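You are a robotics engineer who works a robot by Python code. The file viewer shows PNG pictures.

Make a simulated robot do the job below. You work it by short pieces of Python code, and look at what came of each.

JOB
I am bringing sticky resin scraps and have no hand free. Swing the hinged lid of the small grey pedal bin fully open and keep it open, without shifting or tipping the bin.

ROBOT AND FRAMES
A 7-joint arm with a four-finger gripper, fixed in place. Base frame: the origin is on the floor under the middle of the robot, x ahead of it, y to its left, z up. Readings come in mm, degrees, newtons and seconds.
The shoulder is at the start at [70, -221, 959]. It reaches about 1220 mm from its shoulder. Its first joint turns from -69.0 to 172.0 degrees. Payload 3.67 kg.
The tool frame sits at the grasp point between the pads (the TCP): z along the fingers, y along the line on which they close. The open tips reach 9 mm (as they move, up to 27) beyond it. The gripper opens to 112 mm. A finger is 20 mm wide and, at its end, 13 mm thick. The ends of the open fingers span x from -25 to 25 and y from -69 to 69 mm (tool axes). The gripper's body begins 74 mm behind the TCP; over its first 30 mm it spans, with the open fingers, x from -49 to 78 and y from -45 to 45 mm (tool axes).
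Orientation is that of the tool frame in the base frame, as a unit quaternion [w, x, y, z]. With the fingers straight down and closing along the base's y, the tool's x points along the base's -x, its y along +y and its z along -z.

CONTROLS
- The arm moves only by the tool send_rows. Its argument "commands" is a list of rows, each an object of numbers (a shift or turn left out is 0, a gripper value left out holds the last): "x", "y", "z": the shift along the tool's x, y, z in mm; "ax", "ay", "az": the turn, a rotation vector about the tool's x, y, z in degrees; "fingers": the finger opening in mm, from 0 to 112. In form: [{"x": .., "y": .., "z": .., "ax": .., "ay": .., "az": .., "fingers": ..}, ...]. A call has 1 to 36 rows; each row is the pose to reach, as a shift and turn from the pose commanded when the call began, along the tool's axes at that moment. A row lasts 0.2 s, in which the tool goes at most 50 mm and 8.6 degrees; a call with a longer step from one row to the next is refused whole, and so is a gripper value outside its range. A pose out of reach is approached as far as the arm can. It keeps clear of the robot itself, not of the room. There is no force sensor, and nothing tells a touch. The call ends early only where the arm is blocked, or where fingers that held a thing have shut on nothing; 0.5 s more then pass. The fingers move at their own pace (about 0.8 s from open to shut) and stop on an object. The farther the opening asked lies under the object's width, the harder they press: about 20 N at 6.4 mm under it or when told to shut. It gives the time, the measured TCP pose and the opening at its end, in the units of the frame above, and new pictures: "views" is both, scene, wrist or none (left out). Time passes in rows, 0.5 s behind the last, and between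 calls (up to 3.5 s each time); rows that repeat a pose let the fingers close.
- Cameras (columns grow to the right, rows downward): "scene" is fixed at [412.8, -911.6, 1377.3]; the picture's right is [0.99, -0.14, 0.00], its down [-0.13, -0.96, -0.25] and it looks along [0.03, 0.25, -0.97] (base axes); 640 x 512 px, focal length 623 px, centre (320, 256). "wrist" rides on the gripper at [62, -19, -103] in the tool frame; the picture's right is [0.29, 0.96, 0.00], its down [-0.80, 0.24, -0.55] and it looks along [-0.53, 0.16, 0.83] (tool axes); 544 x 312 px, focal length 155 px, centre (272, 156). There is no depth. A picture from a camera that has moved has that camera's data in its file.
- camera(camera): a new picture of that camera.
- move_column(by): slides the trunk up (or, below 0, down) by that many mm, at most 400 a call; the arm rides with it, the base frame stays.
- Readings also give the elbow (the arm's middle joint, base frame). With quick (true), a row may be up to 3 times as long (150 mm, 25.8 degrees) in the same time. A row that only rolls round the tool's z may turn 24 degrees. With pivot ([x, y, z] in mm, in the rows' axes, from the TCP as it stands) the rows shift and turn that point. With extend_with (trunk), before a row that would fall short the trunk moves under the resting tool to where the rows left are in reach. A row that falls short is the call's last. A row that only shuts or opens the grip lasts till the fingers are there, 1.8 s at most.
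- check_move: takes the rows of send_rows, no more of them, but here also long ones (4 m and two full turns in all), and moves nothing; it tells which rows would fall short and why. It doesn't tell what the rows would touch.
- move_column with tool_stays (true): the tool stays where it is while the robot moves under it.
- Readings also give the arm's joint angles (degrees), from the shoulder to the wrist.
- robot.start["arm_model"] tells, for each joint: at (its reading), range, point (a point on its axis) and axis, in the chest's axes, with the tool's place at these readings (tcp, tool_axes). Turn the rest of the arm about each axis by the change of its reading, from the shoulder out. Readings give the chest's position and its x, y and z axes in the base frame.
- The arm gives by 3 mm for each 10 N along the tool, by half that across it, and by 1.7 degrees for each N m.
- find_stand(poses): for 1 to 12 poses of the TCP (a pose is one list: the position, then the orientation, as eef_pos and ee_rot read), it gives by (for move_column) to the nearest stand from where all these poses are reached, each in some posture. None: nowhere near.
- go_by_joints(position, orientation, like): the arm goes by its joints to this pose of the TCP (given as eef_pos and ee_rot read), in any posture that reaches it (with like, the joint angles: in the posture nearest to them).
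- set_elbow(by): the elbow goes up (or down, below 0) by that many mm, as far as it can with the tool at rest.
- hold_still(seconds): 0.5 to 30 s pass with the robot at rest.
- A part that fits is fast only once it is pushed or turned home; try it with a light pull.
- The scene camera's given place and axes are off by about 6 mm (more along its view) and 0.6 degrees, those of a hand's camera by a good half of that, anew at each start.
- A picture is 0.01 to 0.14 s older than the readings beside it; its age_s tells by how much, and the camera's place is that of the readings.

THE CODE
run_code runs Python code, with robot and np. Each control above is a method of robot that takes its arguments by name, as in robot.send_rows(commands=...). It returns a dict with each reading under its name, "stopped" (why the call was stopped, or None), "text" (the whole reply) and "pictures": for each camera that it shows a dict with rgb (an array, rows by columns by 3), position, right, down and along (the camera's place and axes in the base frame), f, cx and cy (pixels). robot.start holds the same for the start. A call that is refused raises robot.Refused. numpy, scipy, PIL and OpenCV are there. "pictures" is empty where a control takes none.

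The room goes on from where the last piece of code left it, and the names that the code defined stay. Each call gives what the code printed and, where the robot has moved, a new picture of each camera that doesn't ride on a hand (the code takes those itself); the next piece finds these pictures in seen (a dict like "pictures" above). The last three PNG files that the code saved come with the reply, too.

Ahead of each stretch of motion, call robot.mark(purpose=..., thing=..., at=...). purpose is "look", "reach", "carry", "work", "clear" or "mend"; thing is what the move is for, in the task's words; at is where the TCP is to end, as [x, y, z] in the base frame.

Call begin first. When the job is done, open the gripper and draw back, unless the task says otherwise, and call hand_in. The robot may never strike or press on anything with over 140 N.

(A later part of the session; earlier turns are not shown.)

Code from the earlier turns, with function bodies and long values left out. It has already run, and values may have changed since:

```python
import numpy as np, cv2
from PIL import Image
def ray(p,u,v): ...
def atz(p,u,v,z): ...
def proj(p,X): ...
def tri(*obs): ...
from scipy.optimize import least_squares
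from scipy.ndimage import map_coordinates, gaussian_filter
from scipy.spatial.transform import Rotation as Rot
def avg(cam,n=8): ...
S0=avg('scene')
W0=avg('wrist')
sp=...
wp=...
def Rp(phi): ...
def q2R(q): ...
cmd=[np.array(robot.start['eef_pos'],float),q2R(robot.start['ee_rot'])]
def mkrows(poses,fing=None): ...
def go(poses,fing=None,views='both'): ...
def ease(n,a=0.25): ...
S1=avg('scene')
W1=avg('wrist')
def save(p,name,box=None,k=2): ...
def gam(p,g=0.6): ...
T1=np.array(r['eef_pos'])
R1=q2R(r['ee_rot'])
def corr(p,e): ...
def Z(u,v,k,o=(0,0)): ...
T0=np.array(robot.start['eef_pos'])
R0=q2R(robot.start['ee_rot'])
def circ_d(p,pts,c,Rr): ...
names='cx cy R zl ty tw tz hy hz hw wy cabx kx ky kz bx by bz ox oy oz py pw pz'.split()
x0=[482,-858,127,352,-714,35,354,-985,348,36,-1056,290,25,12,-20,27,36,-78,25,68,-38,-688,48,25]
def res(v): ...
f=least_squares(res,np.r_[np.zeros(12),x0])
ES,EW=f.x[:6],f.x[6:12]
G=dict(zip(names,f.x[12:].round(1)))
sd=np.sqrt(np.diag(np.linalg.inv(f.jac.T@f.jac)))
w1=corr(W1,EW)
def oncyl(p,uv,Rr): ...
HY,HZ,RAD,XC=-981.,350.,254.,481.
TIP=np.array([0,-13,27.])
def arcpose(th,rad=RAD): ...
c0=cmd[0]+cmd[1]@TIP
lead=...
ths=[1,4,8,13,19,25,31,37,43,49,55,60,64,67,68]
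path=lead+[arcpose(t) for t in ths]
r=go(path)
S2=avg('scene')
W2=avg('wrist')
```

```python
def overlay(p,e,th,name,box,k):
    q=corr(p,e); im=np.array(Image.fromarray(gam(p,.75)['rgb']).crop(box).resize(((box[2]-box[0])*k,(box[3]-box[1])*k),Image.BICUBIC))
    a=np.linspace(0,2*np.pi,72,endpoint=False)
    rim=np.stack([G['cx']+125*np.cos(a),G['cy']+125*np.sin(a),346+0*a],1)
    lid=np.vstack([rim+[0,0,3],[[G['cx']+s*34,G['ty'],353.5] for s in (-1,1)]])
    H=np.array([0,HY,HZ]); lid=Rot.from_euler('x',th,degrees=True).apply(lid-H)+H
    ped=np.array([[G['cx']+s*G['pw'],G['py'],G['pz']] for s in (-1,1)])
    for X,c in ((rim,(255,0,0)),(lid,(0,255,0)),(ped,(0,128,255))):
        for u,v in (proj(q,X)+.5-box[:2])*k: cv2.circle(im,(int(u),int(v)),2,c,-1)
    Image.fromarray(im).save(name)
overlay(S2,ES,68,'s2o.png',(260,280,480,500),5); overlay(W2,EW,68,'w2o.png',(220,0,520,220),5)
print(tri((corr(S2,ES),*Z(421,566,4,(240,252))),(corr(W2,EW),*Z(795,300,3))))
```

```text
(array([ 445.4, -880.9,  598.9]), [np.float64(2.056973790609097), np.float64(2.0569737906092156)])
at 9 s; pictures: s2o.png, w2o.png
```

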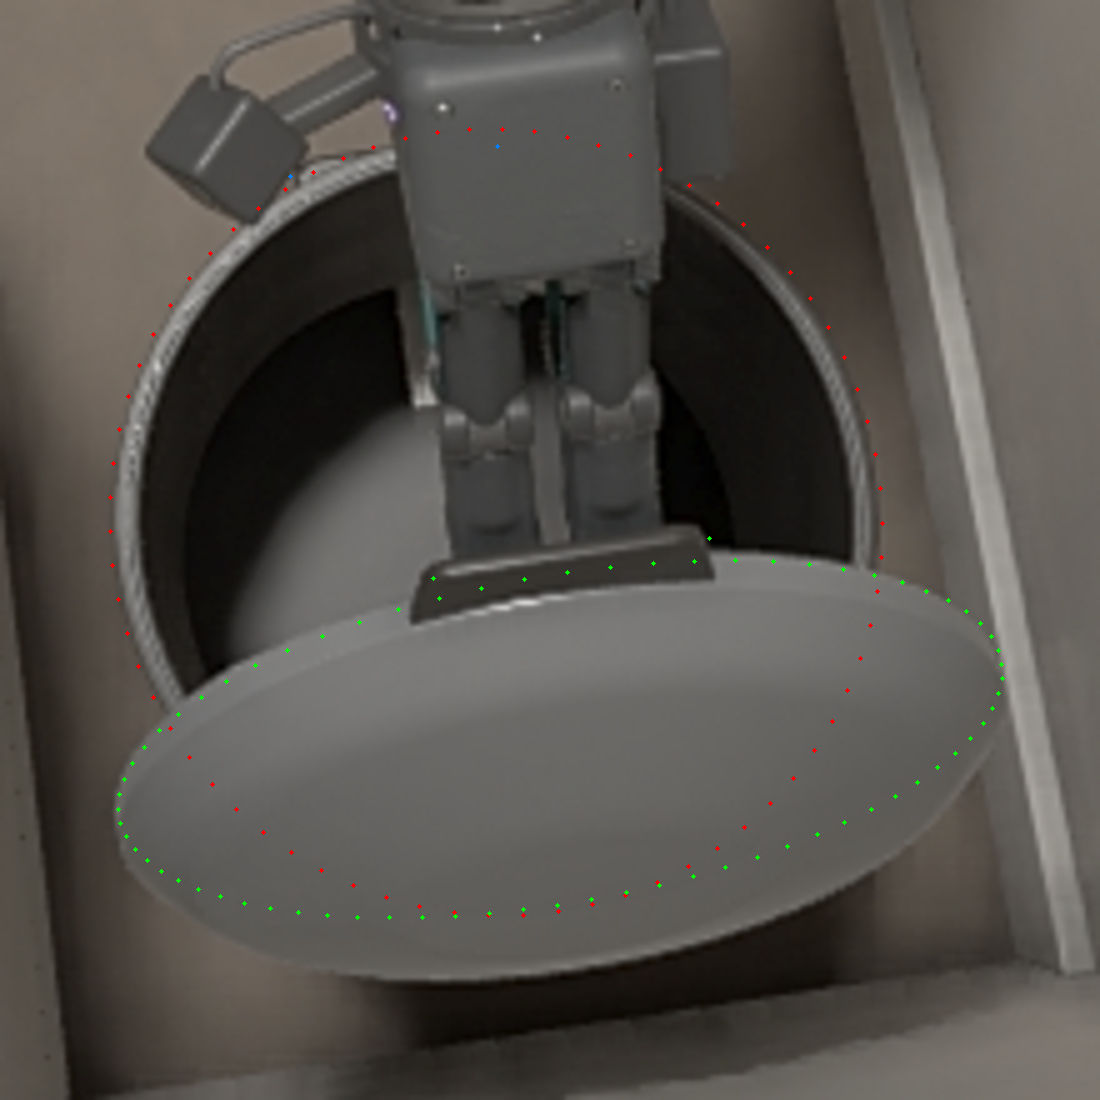

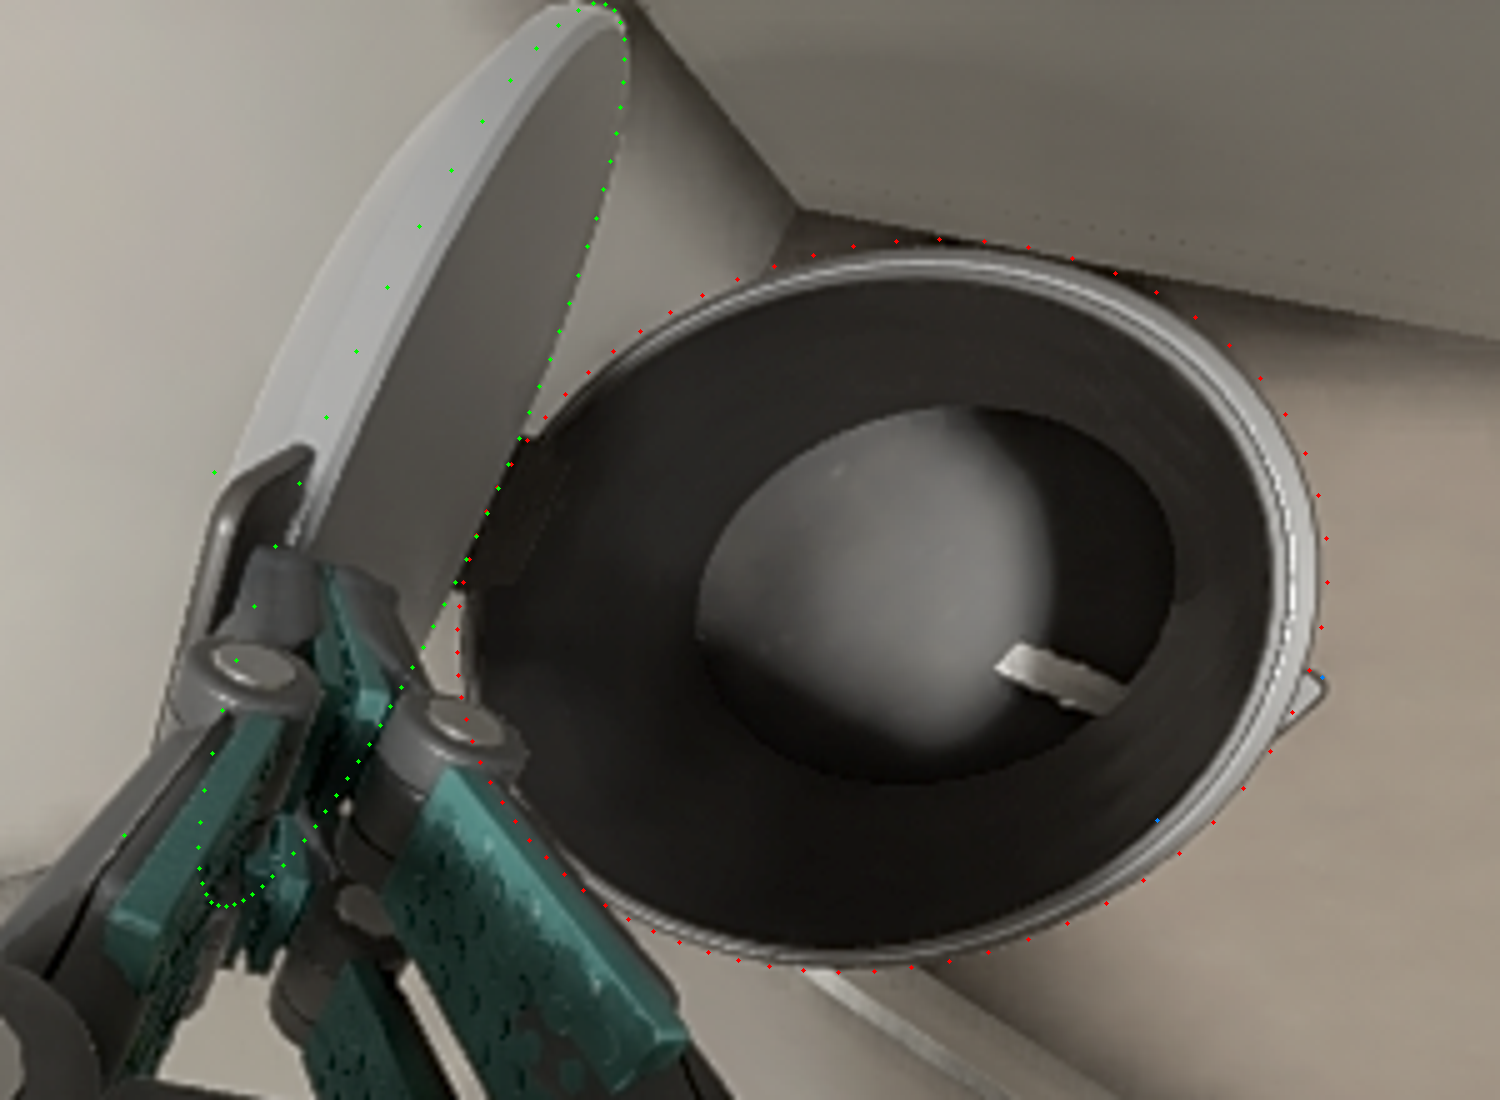

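```python
def rimfit(p,e,angs):
    q=corr(p,e); g=p['rgb'].astype(float).mean(2); rr=np.arange(100,135,.25); out=[]
    for a in np.radians(angs):
        prof=0
        for da in np.radians([-1.5,-.75,0,.75,1.5]):
            uv=proj(q,np.stack([G['cx']+rr*np.cos(a+da),G['cy']+rr*np.sin(a+da),346+0*rr],1))
            prof=prof+map_coordinates(g,[uv[:,1],uv[:,0]],order=1)/5
        d=np.gradient(gaussian_filter(prof,3)); out.append(rr[np.argmax(d)])
    return np.array(out)
AS=np.r_[-5:41:5,135:186:5]; AW=np.arange(10,190,6)
def shift(a,ref,angs):
    A=np.stack([np.cos(np.radians(angs)),np.sin(np.radians(angs))],1)
    return least_squares(lambda s:A@s-(a-ref),[0,0],loss='soft_l1',f_scale=.4).x
refS=rimfit(S2,ES,AS); refW=rimfit(W2,EW,AW); print(refS,refW)
print(shift(rimfit(avg('scene',3),ES,AS),refS,AS),shift(rimfit(avg('wrist',3),EW,AW),refW,AW))
```

```text
[116.2 116.  116.  115.8 115.8 116.  115.8 115.8 116.  118.  116.  116.
 115.8 116.2 116.  116.  116.  116.  116.  116.  116. ] [116.  116.5 116.2 116.2 124.  123.5 124.2 124.2 119.2 116.5 124.2 124.
 124.2 116.8 117.  117.  117.  117.  117.  116.8 116.8 116.5 116.5 116.2
 116.2 116.  115.8 115.8 115.8 115.5]
[-0.  -0.1] [-0. -0.]
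at 9 s; pictures: none, as the robot has not moved
```

```python
AW=np.r_[10:29:6,88:185:6]; refW=rimfit(W2,EW,AW)
TH=68
def step(to):
    global TH,S3,W3,r
    r=robot.send_rows(commands=mkrows([arcpose((TH+to)/2),arcpose(to)]),views='both')
    assert r['stopped'] is None, r['text']
    cmd[0],cmd[1]=arcpose(to); TH=to
    S3,W3=r['pictures']['scene'],r['pictures']['wrist']
    a=shift(rimfit(S3,ES,AS),refS,AS); b=shift(rimfit(W3,EW,AW),refW,AW)
    print(to,r['clock'],r['eef_pos'],'rim shift scene',a,'wrist',b)
    return np.hypot(*a)<0.9
robot.mark(purpose='work',thing='hinged lid of the grey pedal bin: ease it on toward its stop',at=arcpose(84)[0].round().tolist())
for to in (72,76,80,84):
    if not step(to): break
overlay(S3,ES,TH-1,'s3o.png',(260,292,480,512),5); overlay(W3,EW,TH-1,'w3o.png',(220,0,544,240),4)
```

```text
72 10.1 [479.9, -874.0, 601.1] rim shift scene [0.  0.1] wrist [1.3 0.1]
76 11.0 [480.8, -891.9, 607.4] rim shift scene [0.2 2. ] wrist [ 0.7 -0.8]
at 11 s; pictures: scene, s3o.png, w3o.png
```

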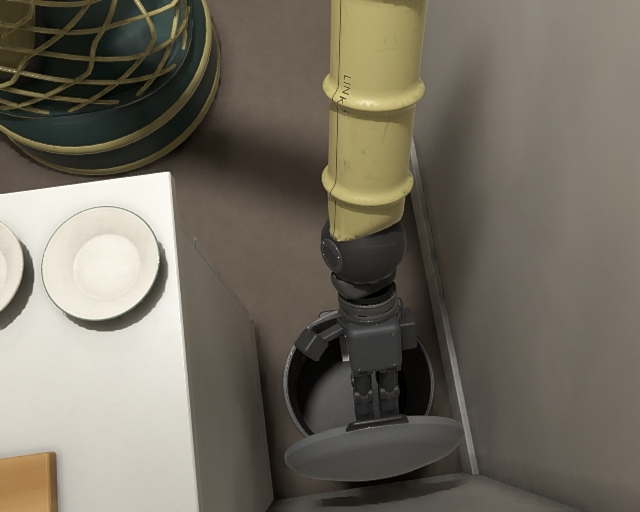

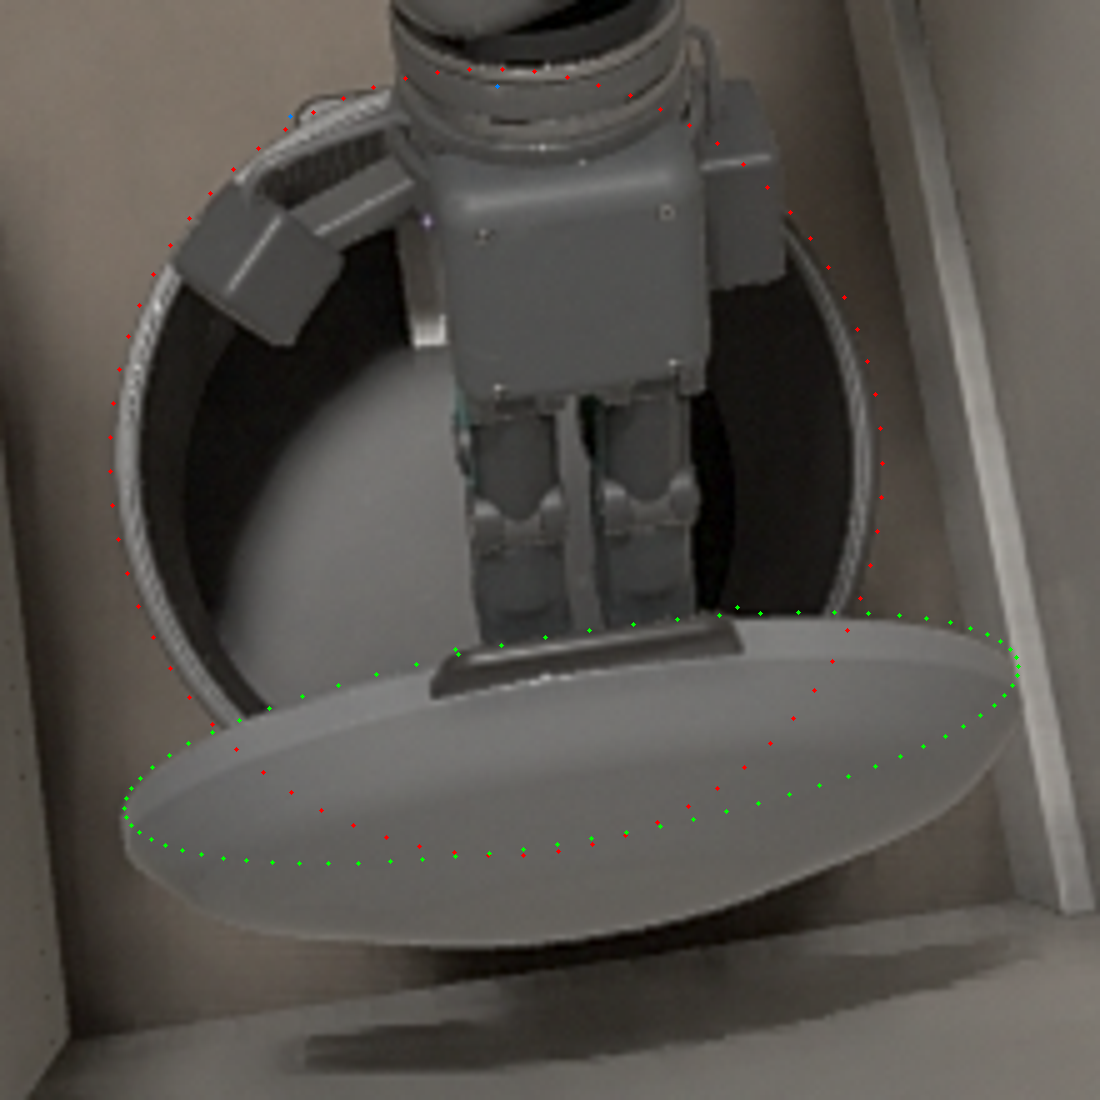

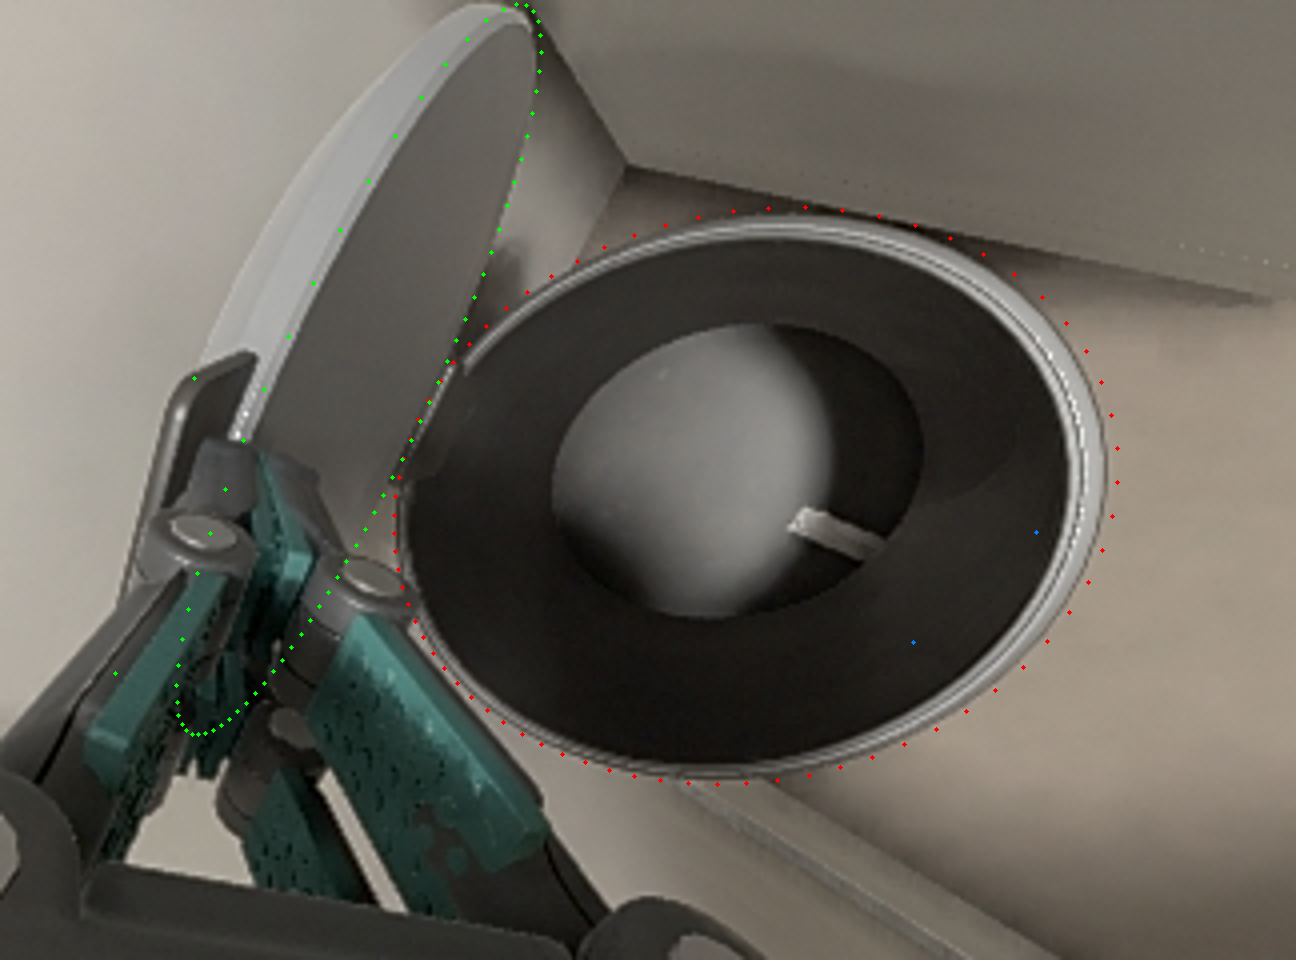

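```python
S3=avg('scene');W3=avg('wrist')
print(np.c_[AS,rimfit(S3,ES,AS)-refS].T)
A2=np.r_[-10:31:4,156:200:4]
print(shift(rimfit(S3,ES,A2),rimfit(S2,ES,A2),A2), shift(rimfit(W3,EW,AW),refW,AW))
A3=np.r_[-24:31:4,104:130:4,156:212:4]; print(np.c_[A3,rimfit(S3,ES,A3)].T)
d=np.clip(128+3*(S3['rgb'].astype(float)-S2['rgb']),0,255).astype(np.uint8)
save({'rgb':d},'d.png',(260,292,480,512),4)
```

```text
[[ -5.    0.    5.   10.   15.   20.   25.   30.   35.   40.  135.  140.
  145.  150.  155.  160.  165.  170.  175.  180.  185. ]
 [  0.    0.    0.    0.2   0.2   0.5   2.8   7.8 -14.5   4.    6.2   6.2
    0.2   0.    0.    0.    0.    0.    0.    0.    0. ]]
[0.1 1.1] [ 0.6 -0.9]
[[-24.  -20.  -16.  -12.   -8.   -4.    0.    4.    8.   12.   16.   20.
   24.   28.  104.  108.  112.  116.  120.  124.  128.  156.  160.  164.
  168.  172.  176.  180.  184.  188.  192.  196.  200.  204.  208. ]
 [115.8 116.  116.2 116.  116.  116.  116.  116.  116.  116.  116.  116.5
  118.2 123.8 111.5 112.5 118.5 115.  117.2 120.2 123.5 116.  116.  116.2
  115.8 116.  115.8 116.  116.  116.  116.  116.  116.  116.  116. ]]
at 11 s; pictures: d.png
```

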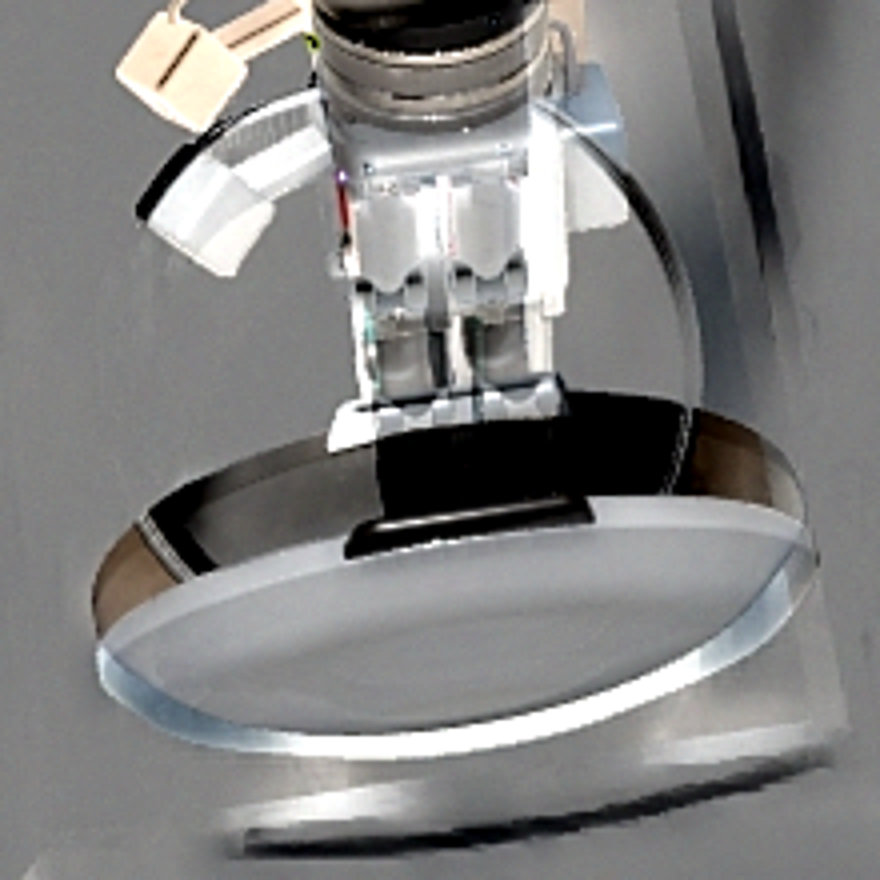

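```python
AA=np.arange(-60,241,3)
def binshift(S):
    a=rimfit(S,ES,AA)-116; A=np.stack([np.cos(np.radians(AA)),np.sin(np.radians(AA))],1)
    g=np.array([(x,y) for x in np.arange(-3,3.01,.2) for y in np.arange(-14,5.01,.2)])
    sc=np.exp(-((g@A.T-a)/.4)**2).sum(1); i=sc.argmax(); return g[i],round(sc[i],1)
print(binshift(S2),binshift(S3))
def step(to):
    global TH,S3,W3,r
    r=robot.send_rows(commands=mkrows([arcpose((TH+to)/2),arcpose(to)]),views='both')
    assert r['stopped'] is None, r['text']
    cmd[0],cmd[1]=arcpose(to); TH=to
    S3,W3=r['pictures']['scene'],r['pictures']['wrist']
    a,n=binshift(S3); b=shift(rimfit(W3,EW,AW),refW,AW)
    print(to,r['clock'],r['eef_pos'],'rim shift scene',a,n,'wrist',b)
    return np.hypot(*a)<0.9
robot.mark(purpose='work',thing='hinged lid of the grey pedal bin: ease it on toward its stop',at=arcpose(88)[0].round().tolist())
for to in (80,84,88):
    if not step(to): break
overlay(S3,ES,TH,'s3o.png',(260,292,480,512),5); overlay(W3,EW,TH,'w3o.png',(220,0,544,240),4)
```

```text
(array([ 0. , -0.2]), np.float64(46.7)) (array([0. , 0.2]), np.float64(40.1))
80 11.8 [481.3, -910.5, 611.3] rim shift scene [ 0. -0.] 55.2 wrist [0.3 0.1]
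84 12.5 [481.8, -925.8, 615.4] rim shift scene [ 0. -0.] 51.4 wrist [1.8 1.6]
88 13.4 [481.4, -946.5, 618.0] rim shift scene [ 0. -0.] 41.9 wrist [ 1.9 -0.6]
at 13 s; pictures: scene, s3o.png, w3o.png
```

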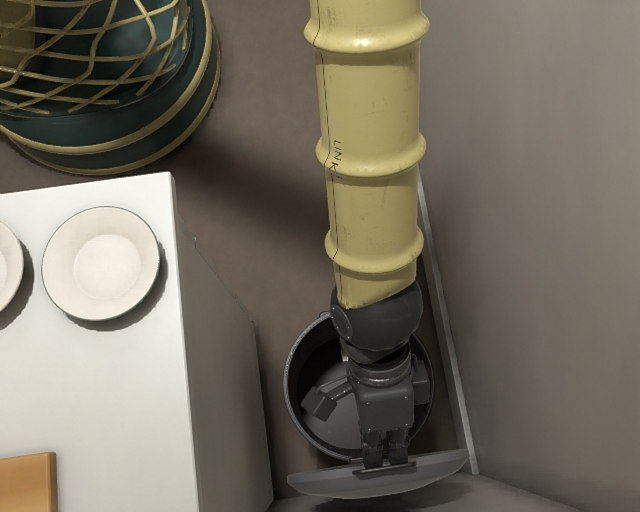

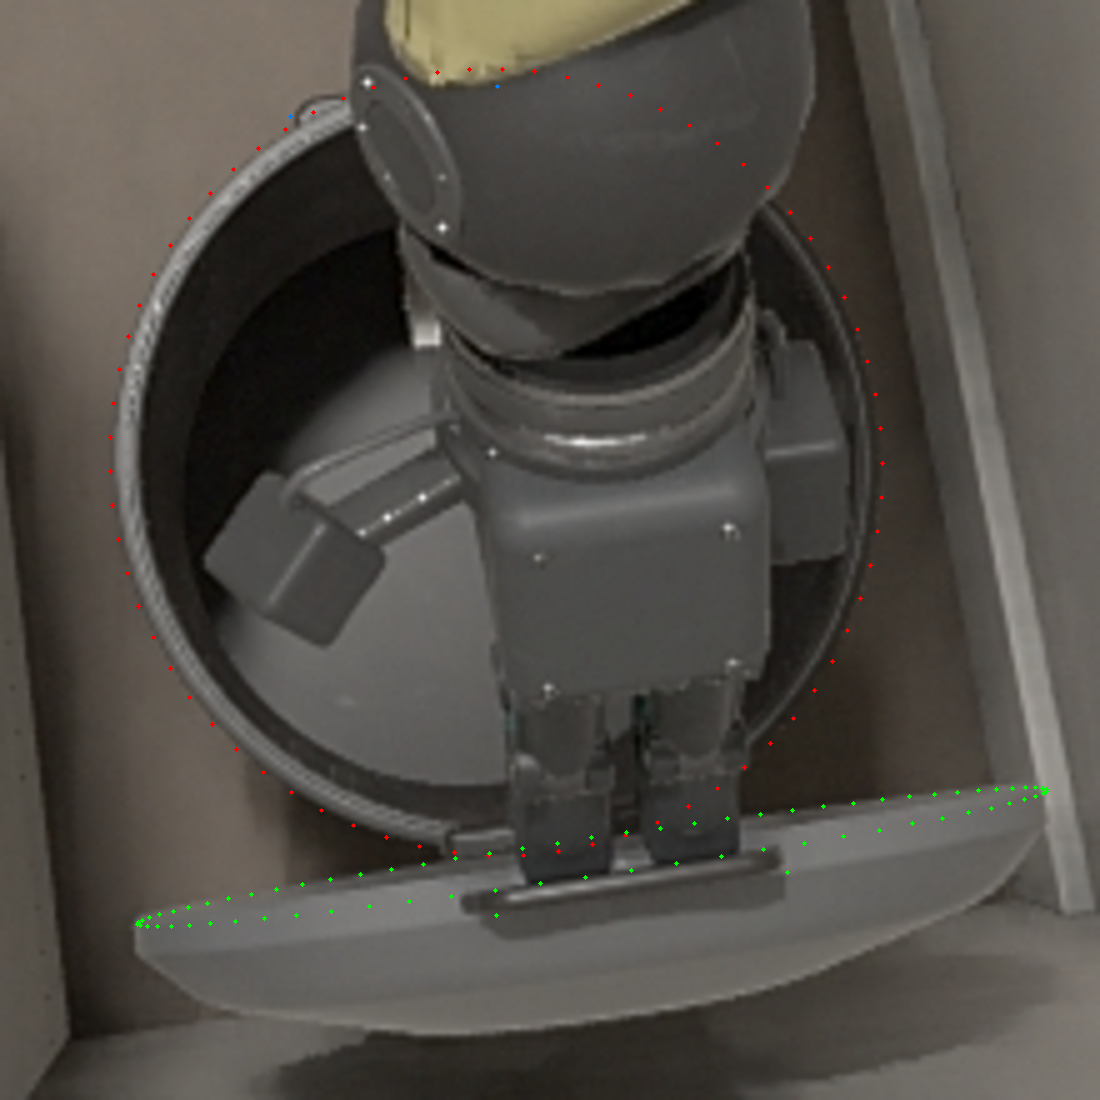

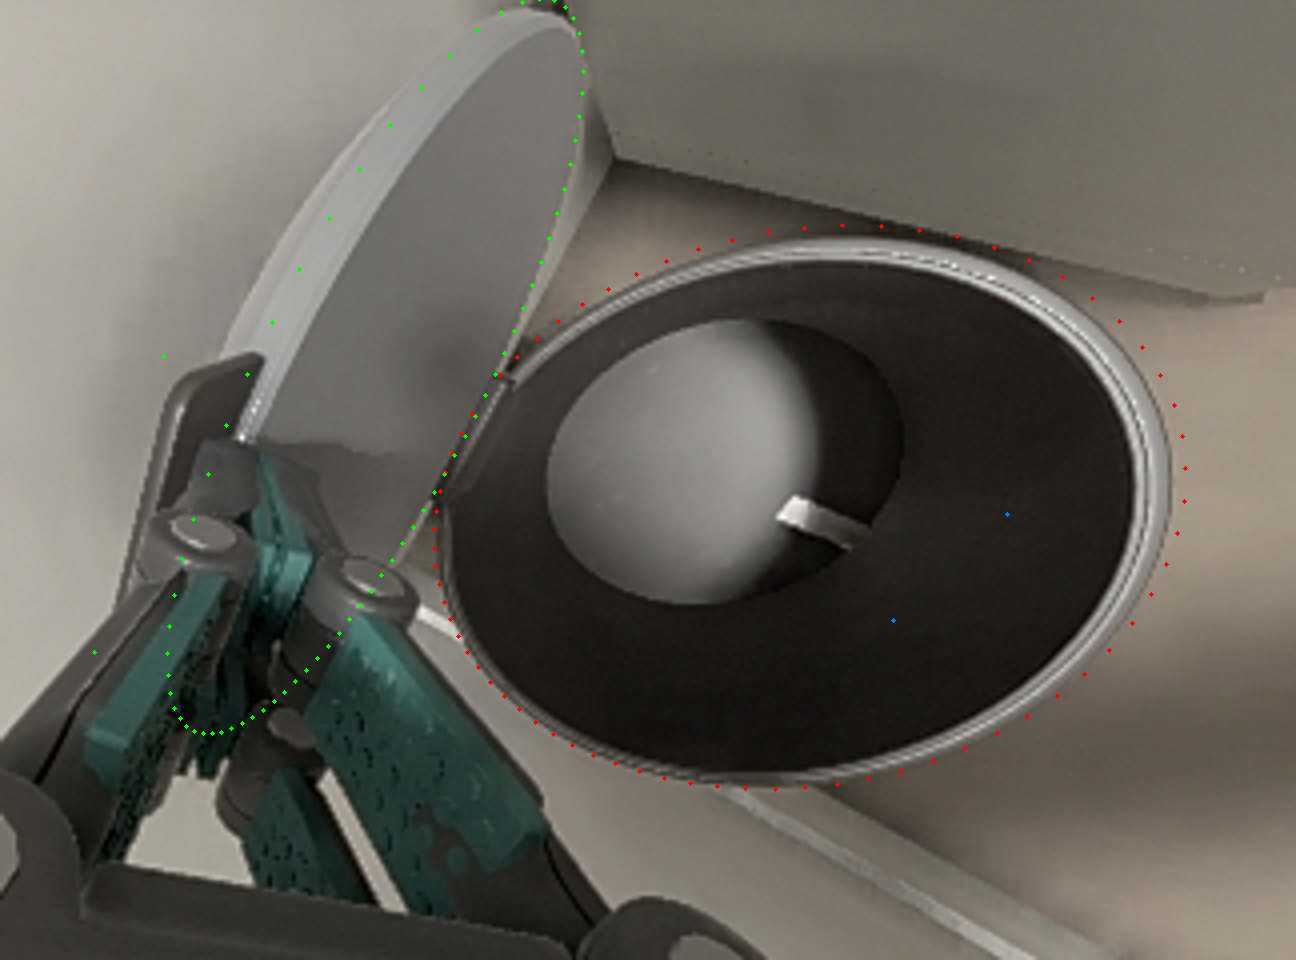

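```python
robot.mark(purpose='work',thing='hinged lid of the grey pedal bin: ease it past upright',at=arcpose(92)[0].round().tolist())
step(92)
S4=avg('scene');W4=avg('wrist'); print(binshift(S4))
overlay(S4,ES,TH-1,'s3o.png',(260,292,480,512),5); overlay(W4,EW,TH-1,'w3o.png',(220,0,544,240),4)
```

```text
92 14.4 [482.3, -962.6, 620.3] rim shift scene [ 0. -0.] 40.9 wrist [1.2 0.3]
(array([ 0., -0.]), np.float64(41.8))
at 14 s; pictures: scene, s3o.png, w3o.png
```

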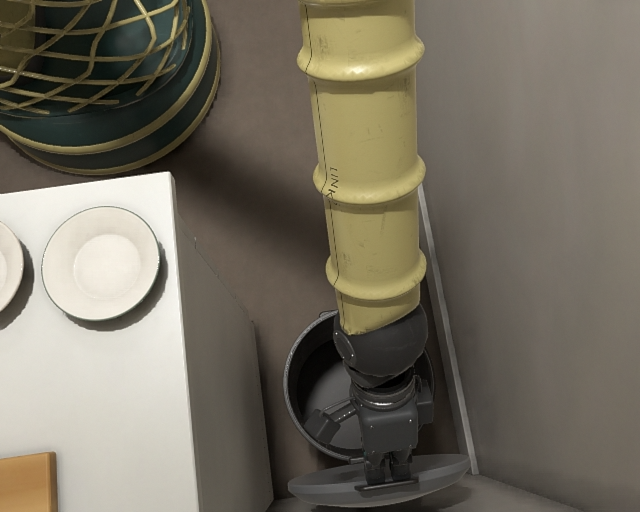

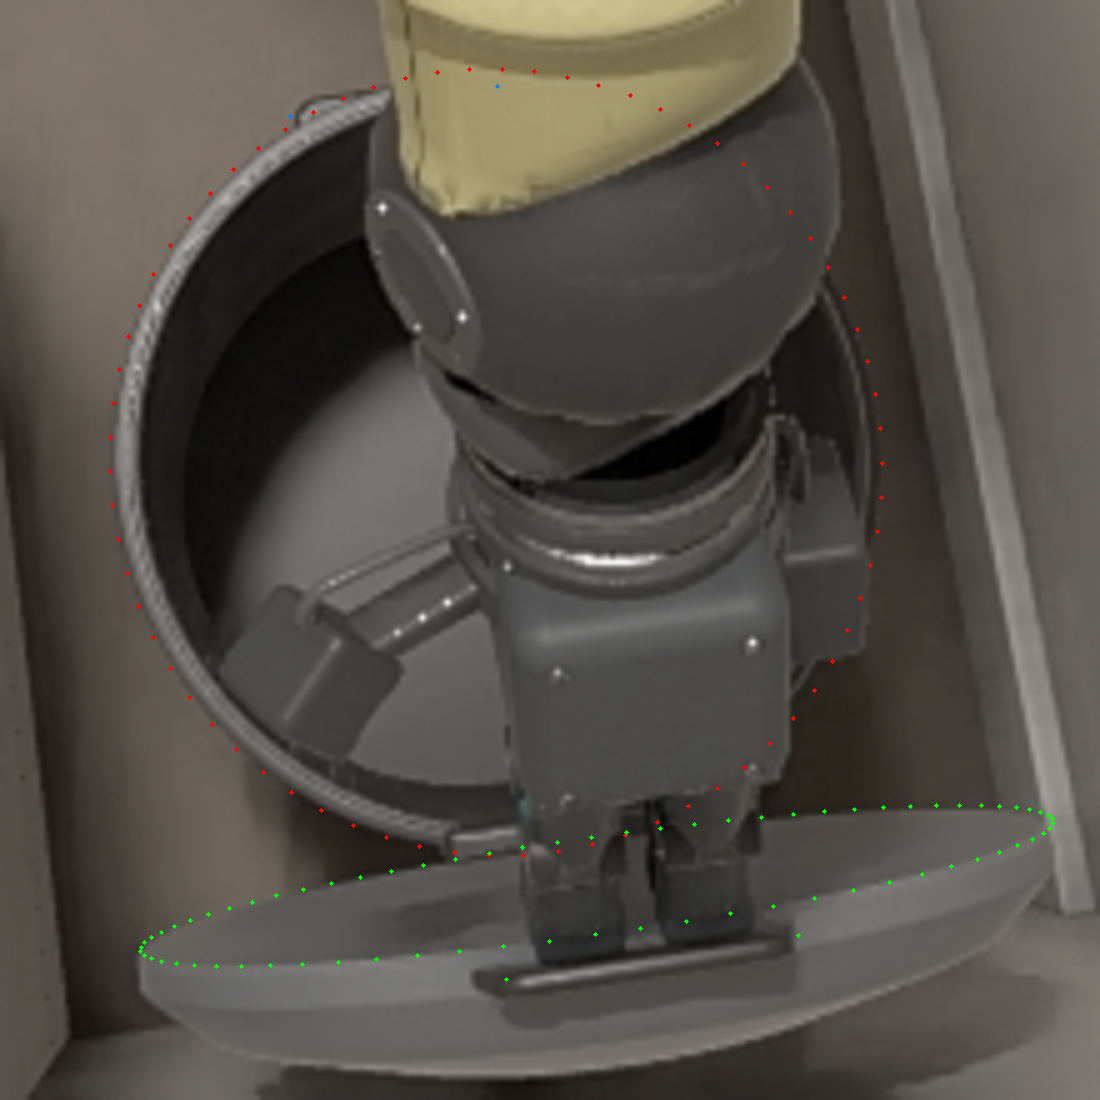

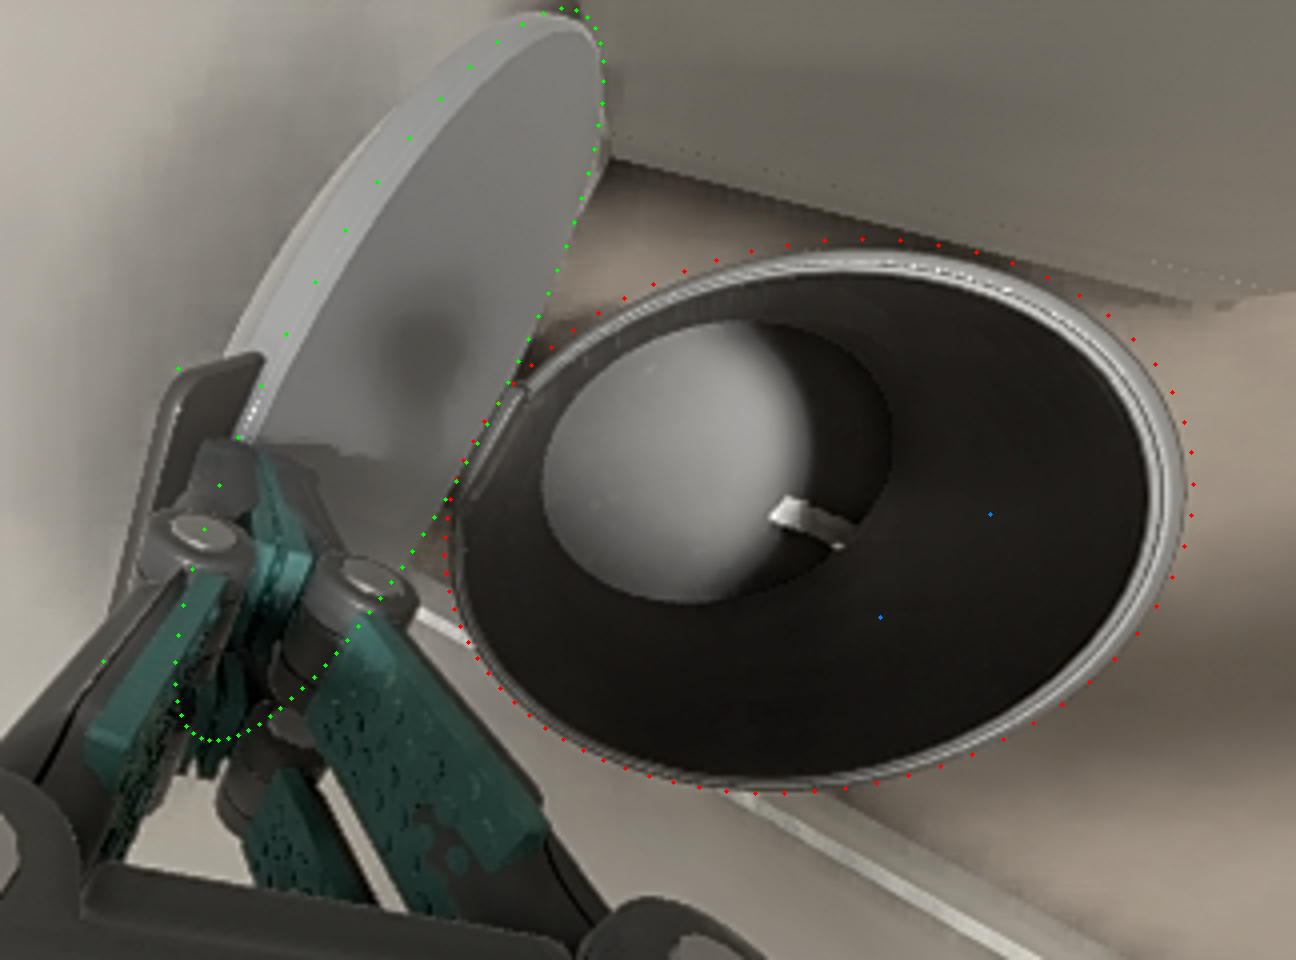

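```python
print('dome',atz(corr(S4,ES),*Z(500,1076,5,(260,292)),480))
def tabshift(W,ref=W4):
    a=cv2.resize(ref['rgb'][84:108,258:290],None,fx=4,fy=4,interpolation=cv2.INTER_CUBIC)
    b=cv2.resize(W['rgb'][54:118,218:300],None,fx=4,fy=4,interpolation=cv2.INTER_CUBIC)
    m=cv2.matchTemplate(b,a,cv2.TM_CCOEFF_NORMED); _,s,_,l=cv2.minMaxLoc(m)
    return np.array(l)/4-[40,30],round(s,2)
robot.mark(purpose='work',thing='hinged lid of the grey pedal bin: ease it to its stop',at=arcpose(99)[0].round().tolist())
for to in (94.5,97,99):
    ok=step(to); t=tabshift(W3); print('tab',t)
    if not ok or np.hypot(*t[0])>3: break
S5=avg('scene');W5=avg('wrist'); print(binshift(S5))
overlay(S5,ES,TH-1,'s3o.png',(260,292,480,512),5); overlay(W5,EW,TH-1,'w3o.png',(200,0,544,240),4)
```

```text
dome [  445.4 -1027.4   480. ]
94.5 15.3 [482.8, -974.8, 618.2] rim shift scene [ 0. -0.] 38.5 wrist [1.3 0.6]
tab (array([-1.2, -1.8]), 0.94)
97 16.2 [483.2, -986.8, 618.9] rim shift scene [ 0.  -4.2] 37.9 wrist [ 1.7 -3.1]
tab (array([0.8, 0. ]), 0.96)
(array([ 0. , -4.2]), np.float64(37.9))
at 16 s; pictures: scene, s3o.png, w3o.png
```

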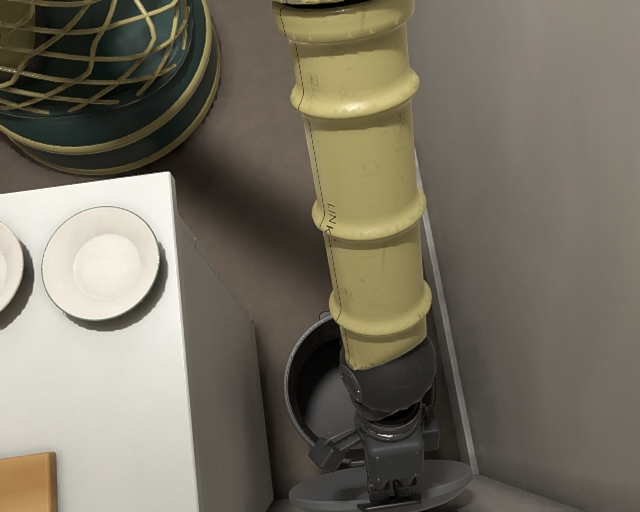

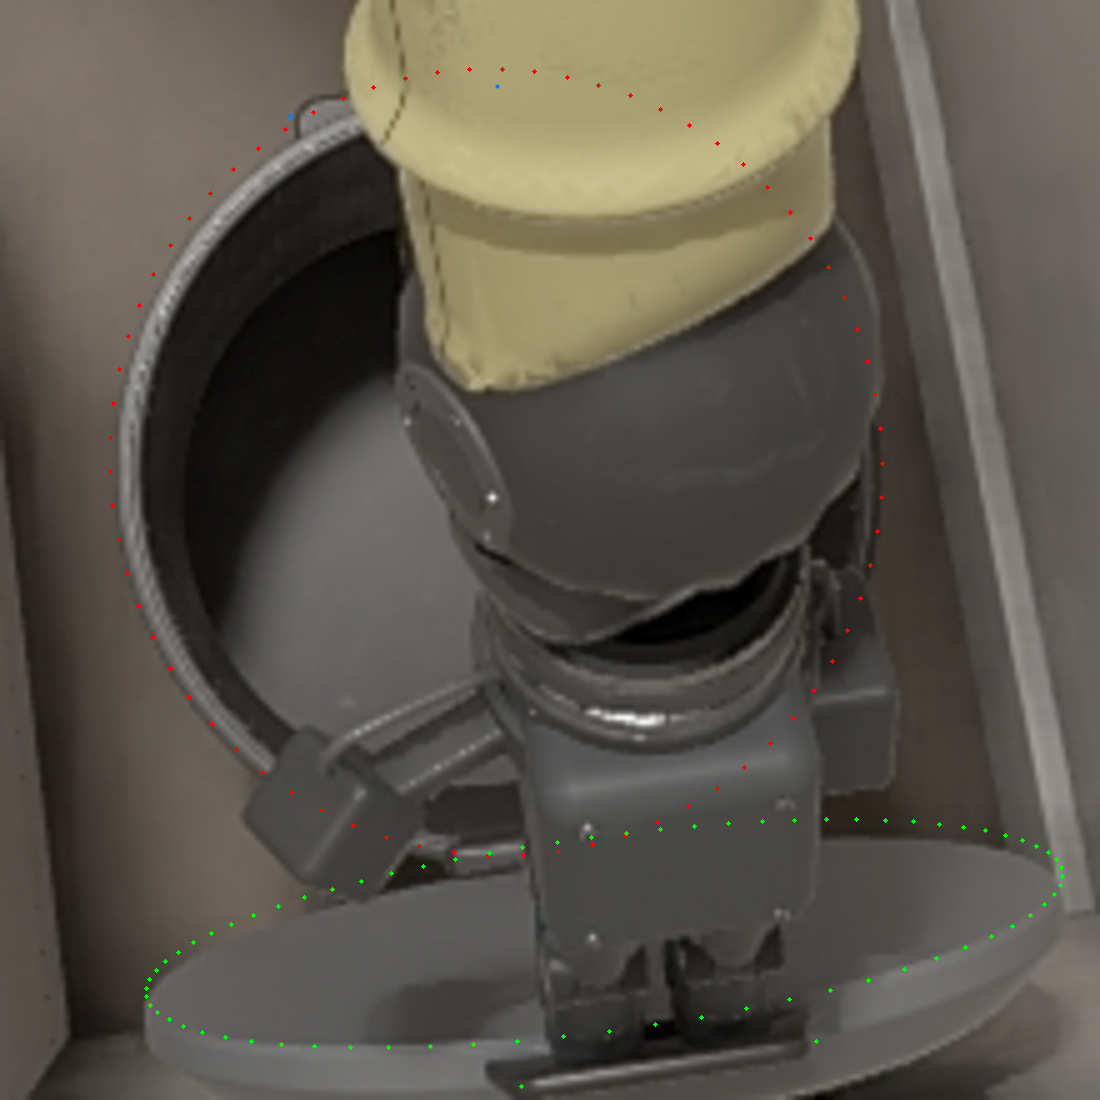

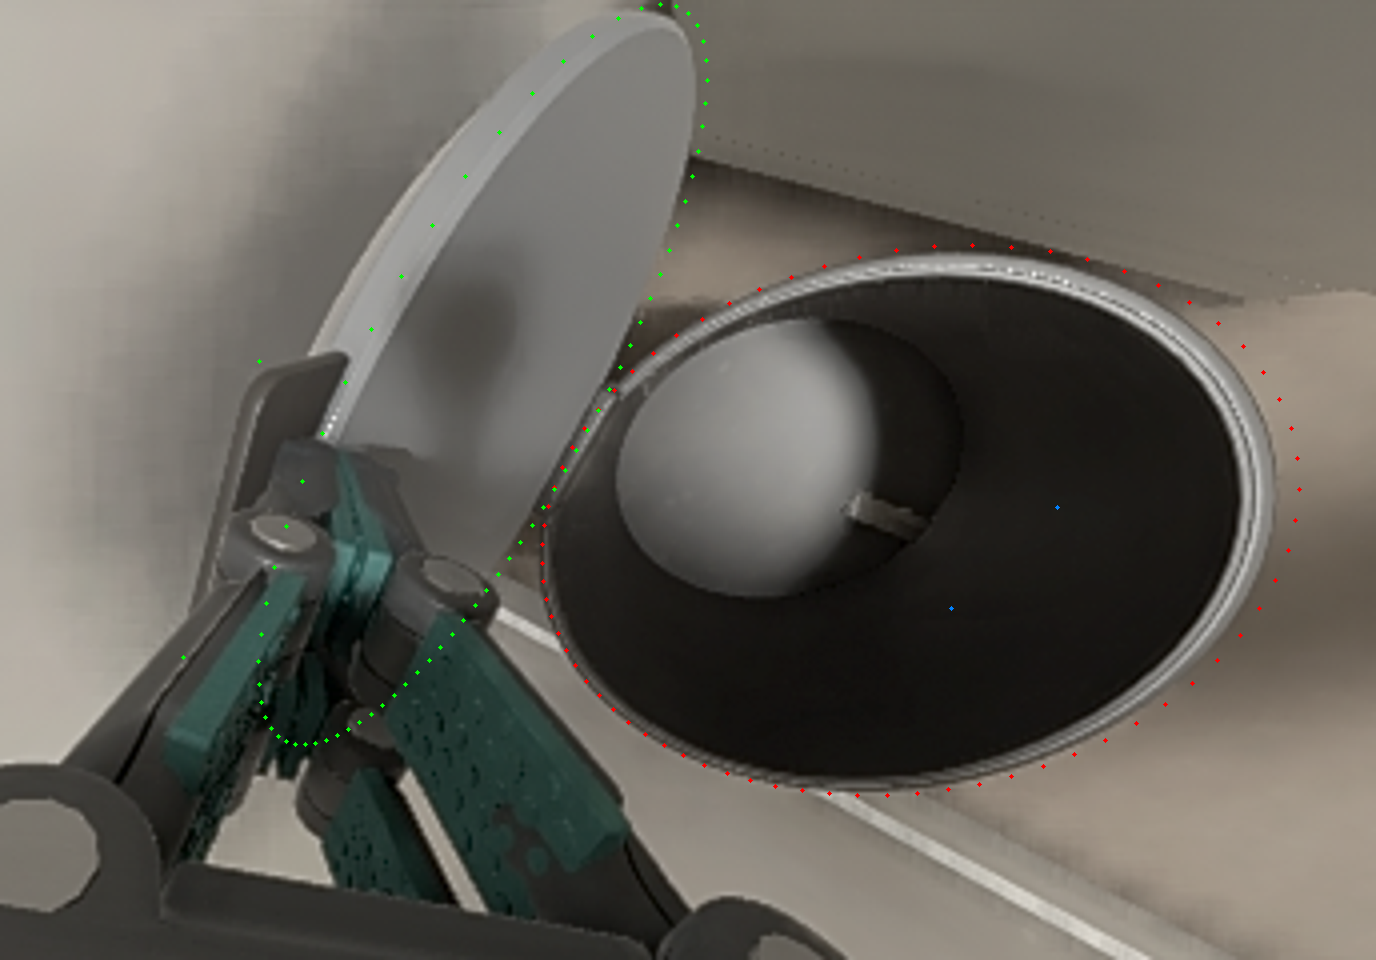

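```python
back=[arcpose(t) for t in (96.3,95.4,94.2,92.5,90.5)]
robot.mark(purpose='clear',thing='hinged lid of the grey pedal bin: ease off it at its stop',at=back[-1][0].round().tolist())
r=go(back,views='none'); TH=90.5
S6=avg('scene');W6=avg('wrist'); print(binshift(S6),tabshift(W6))
overlay(S6,ES,95,'s3o.png',(260,292,480,512),5); overlay(W6,EW,95,'w3o.png',(200,0,544,240),4)
```

```text
clock: 17.6
eef_pos: [481.6, -957.4, 619.9]
ee_rot: [0.002, 0.0, 0.949, -0.316]
grip_width: 0.0
joint angles: [121.6, 31.2, -47.0, 92.1, 19.9, -0.7, -63.1]
elbow: [449.0, -515.5, 1161.9]
joints allow a turn about the tool's z of: [290.0, -290.0]
trunk travel left (down, up): [-407.0, 433.0]
chest position: [-0.2, -1.0, 959.9]
chest axes: [[1.0, -0.0002, -0.0002], [0.0002, 1.0, 0.001], [0.0002, -0.001, 1.0]]
(array([ 0.8, -0.4]), np.float64(43.1)) (array([-16.8,  -7.8]), 0.88)
at 18 s; pictures: scene, s3o.png, w3o.png
```

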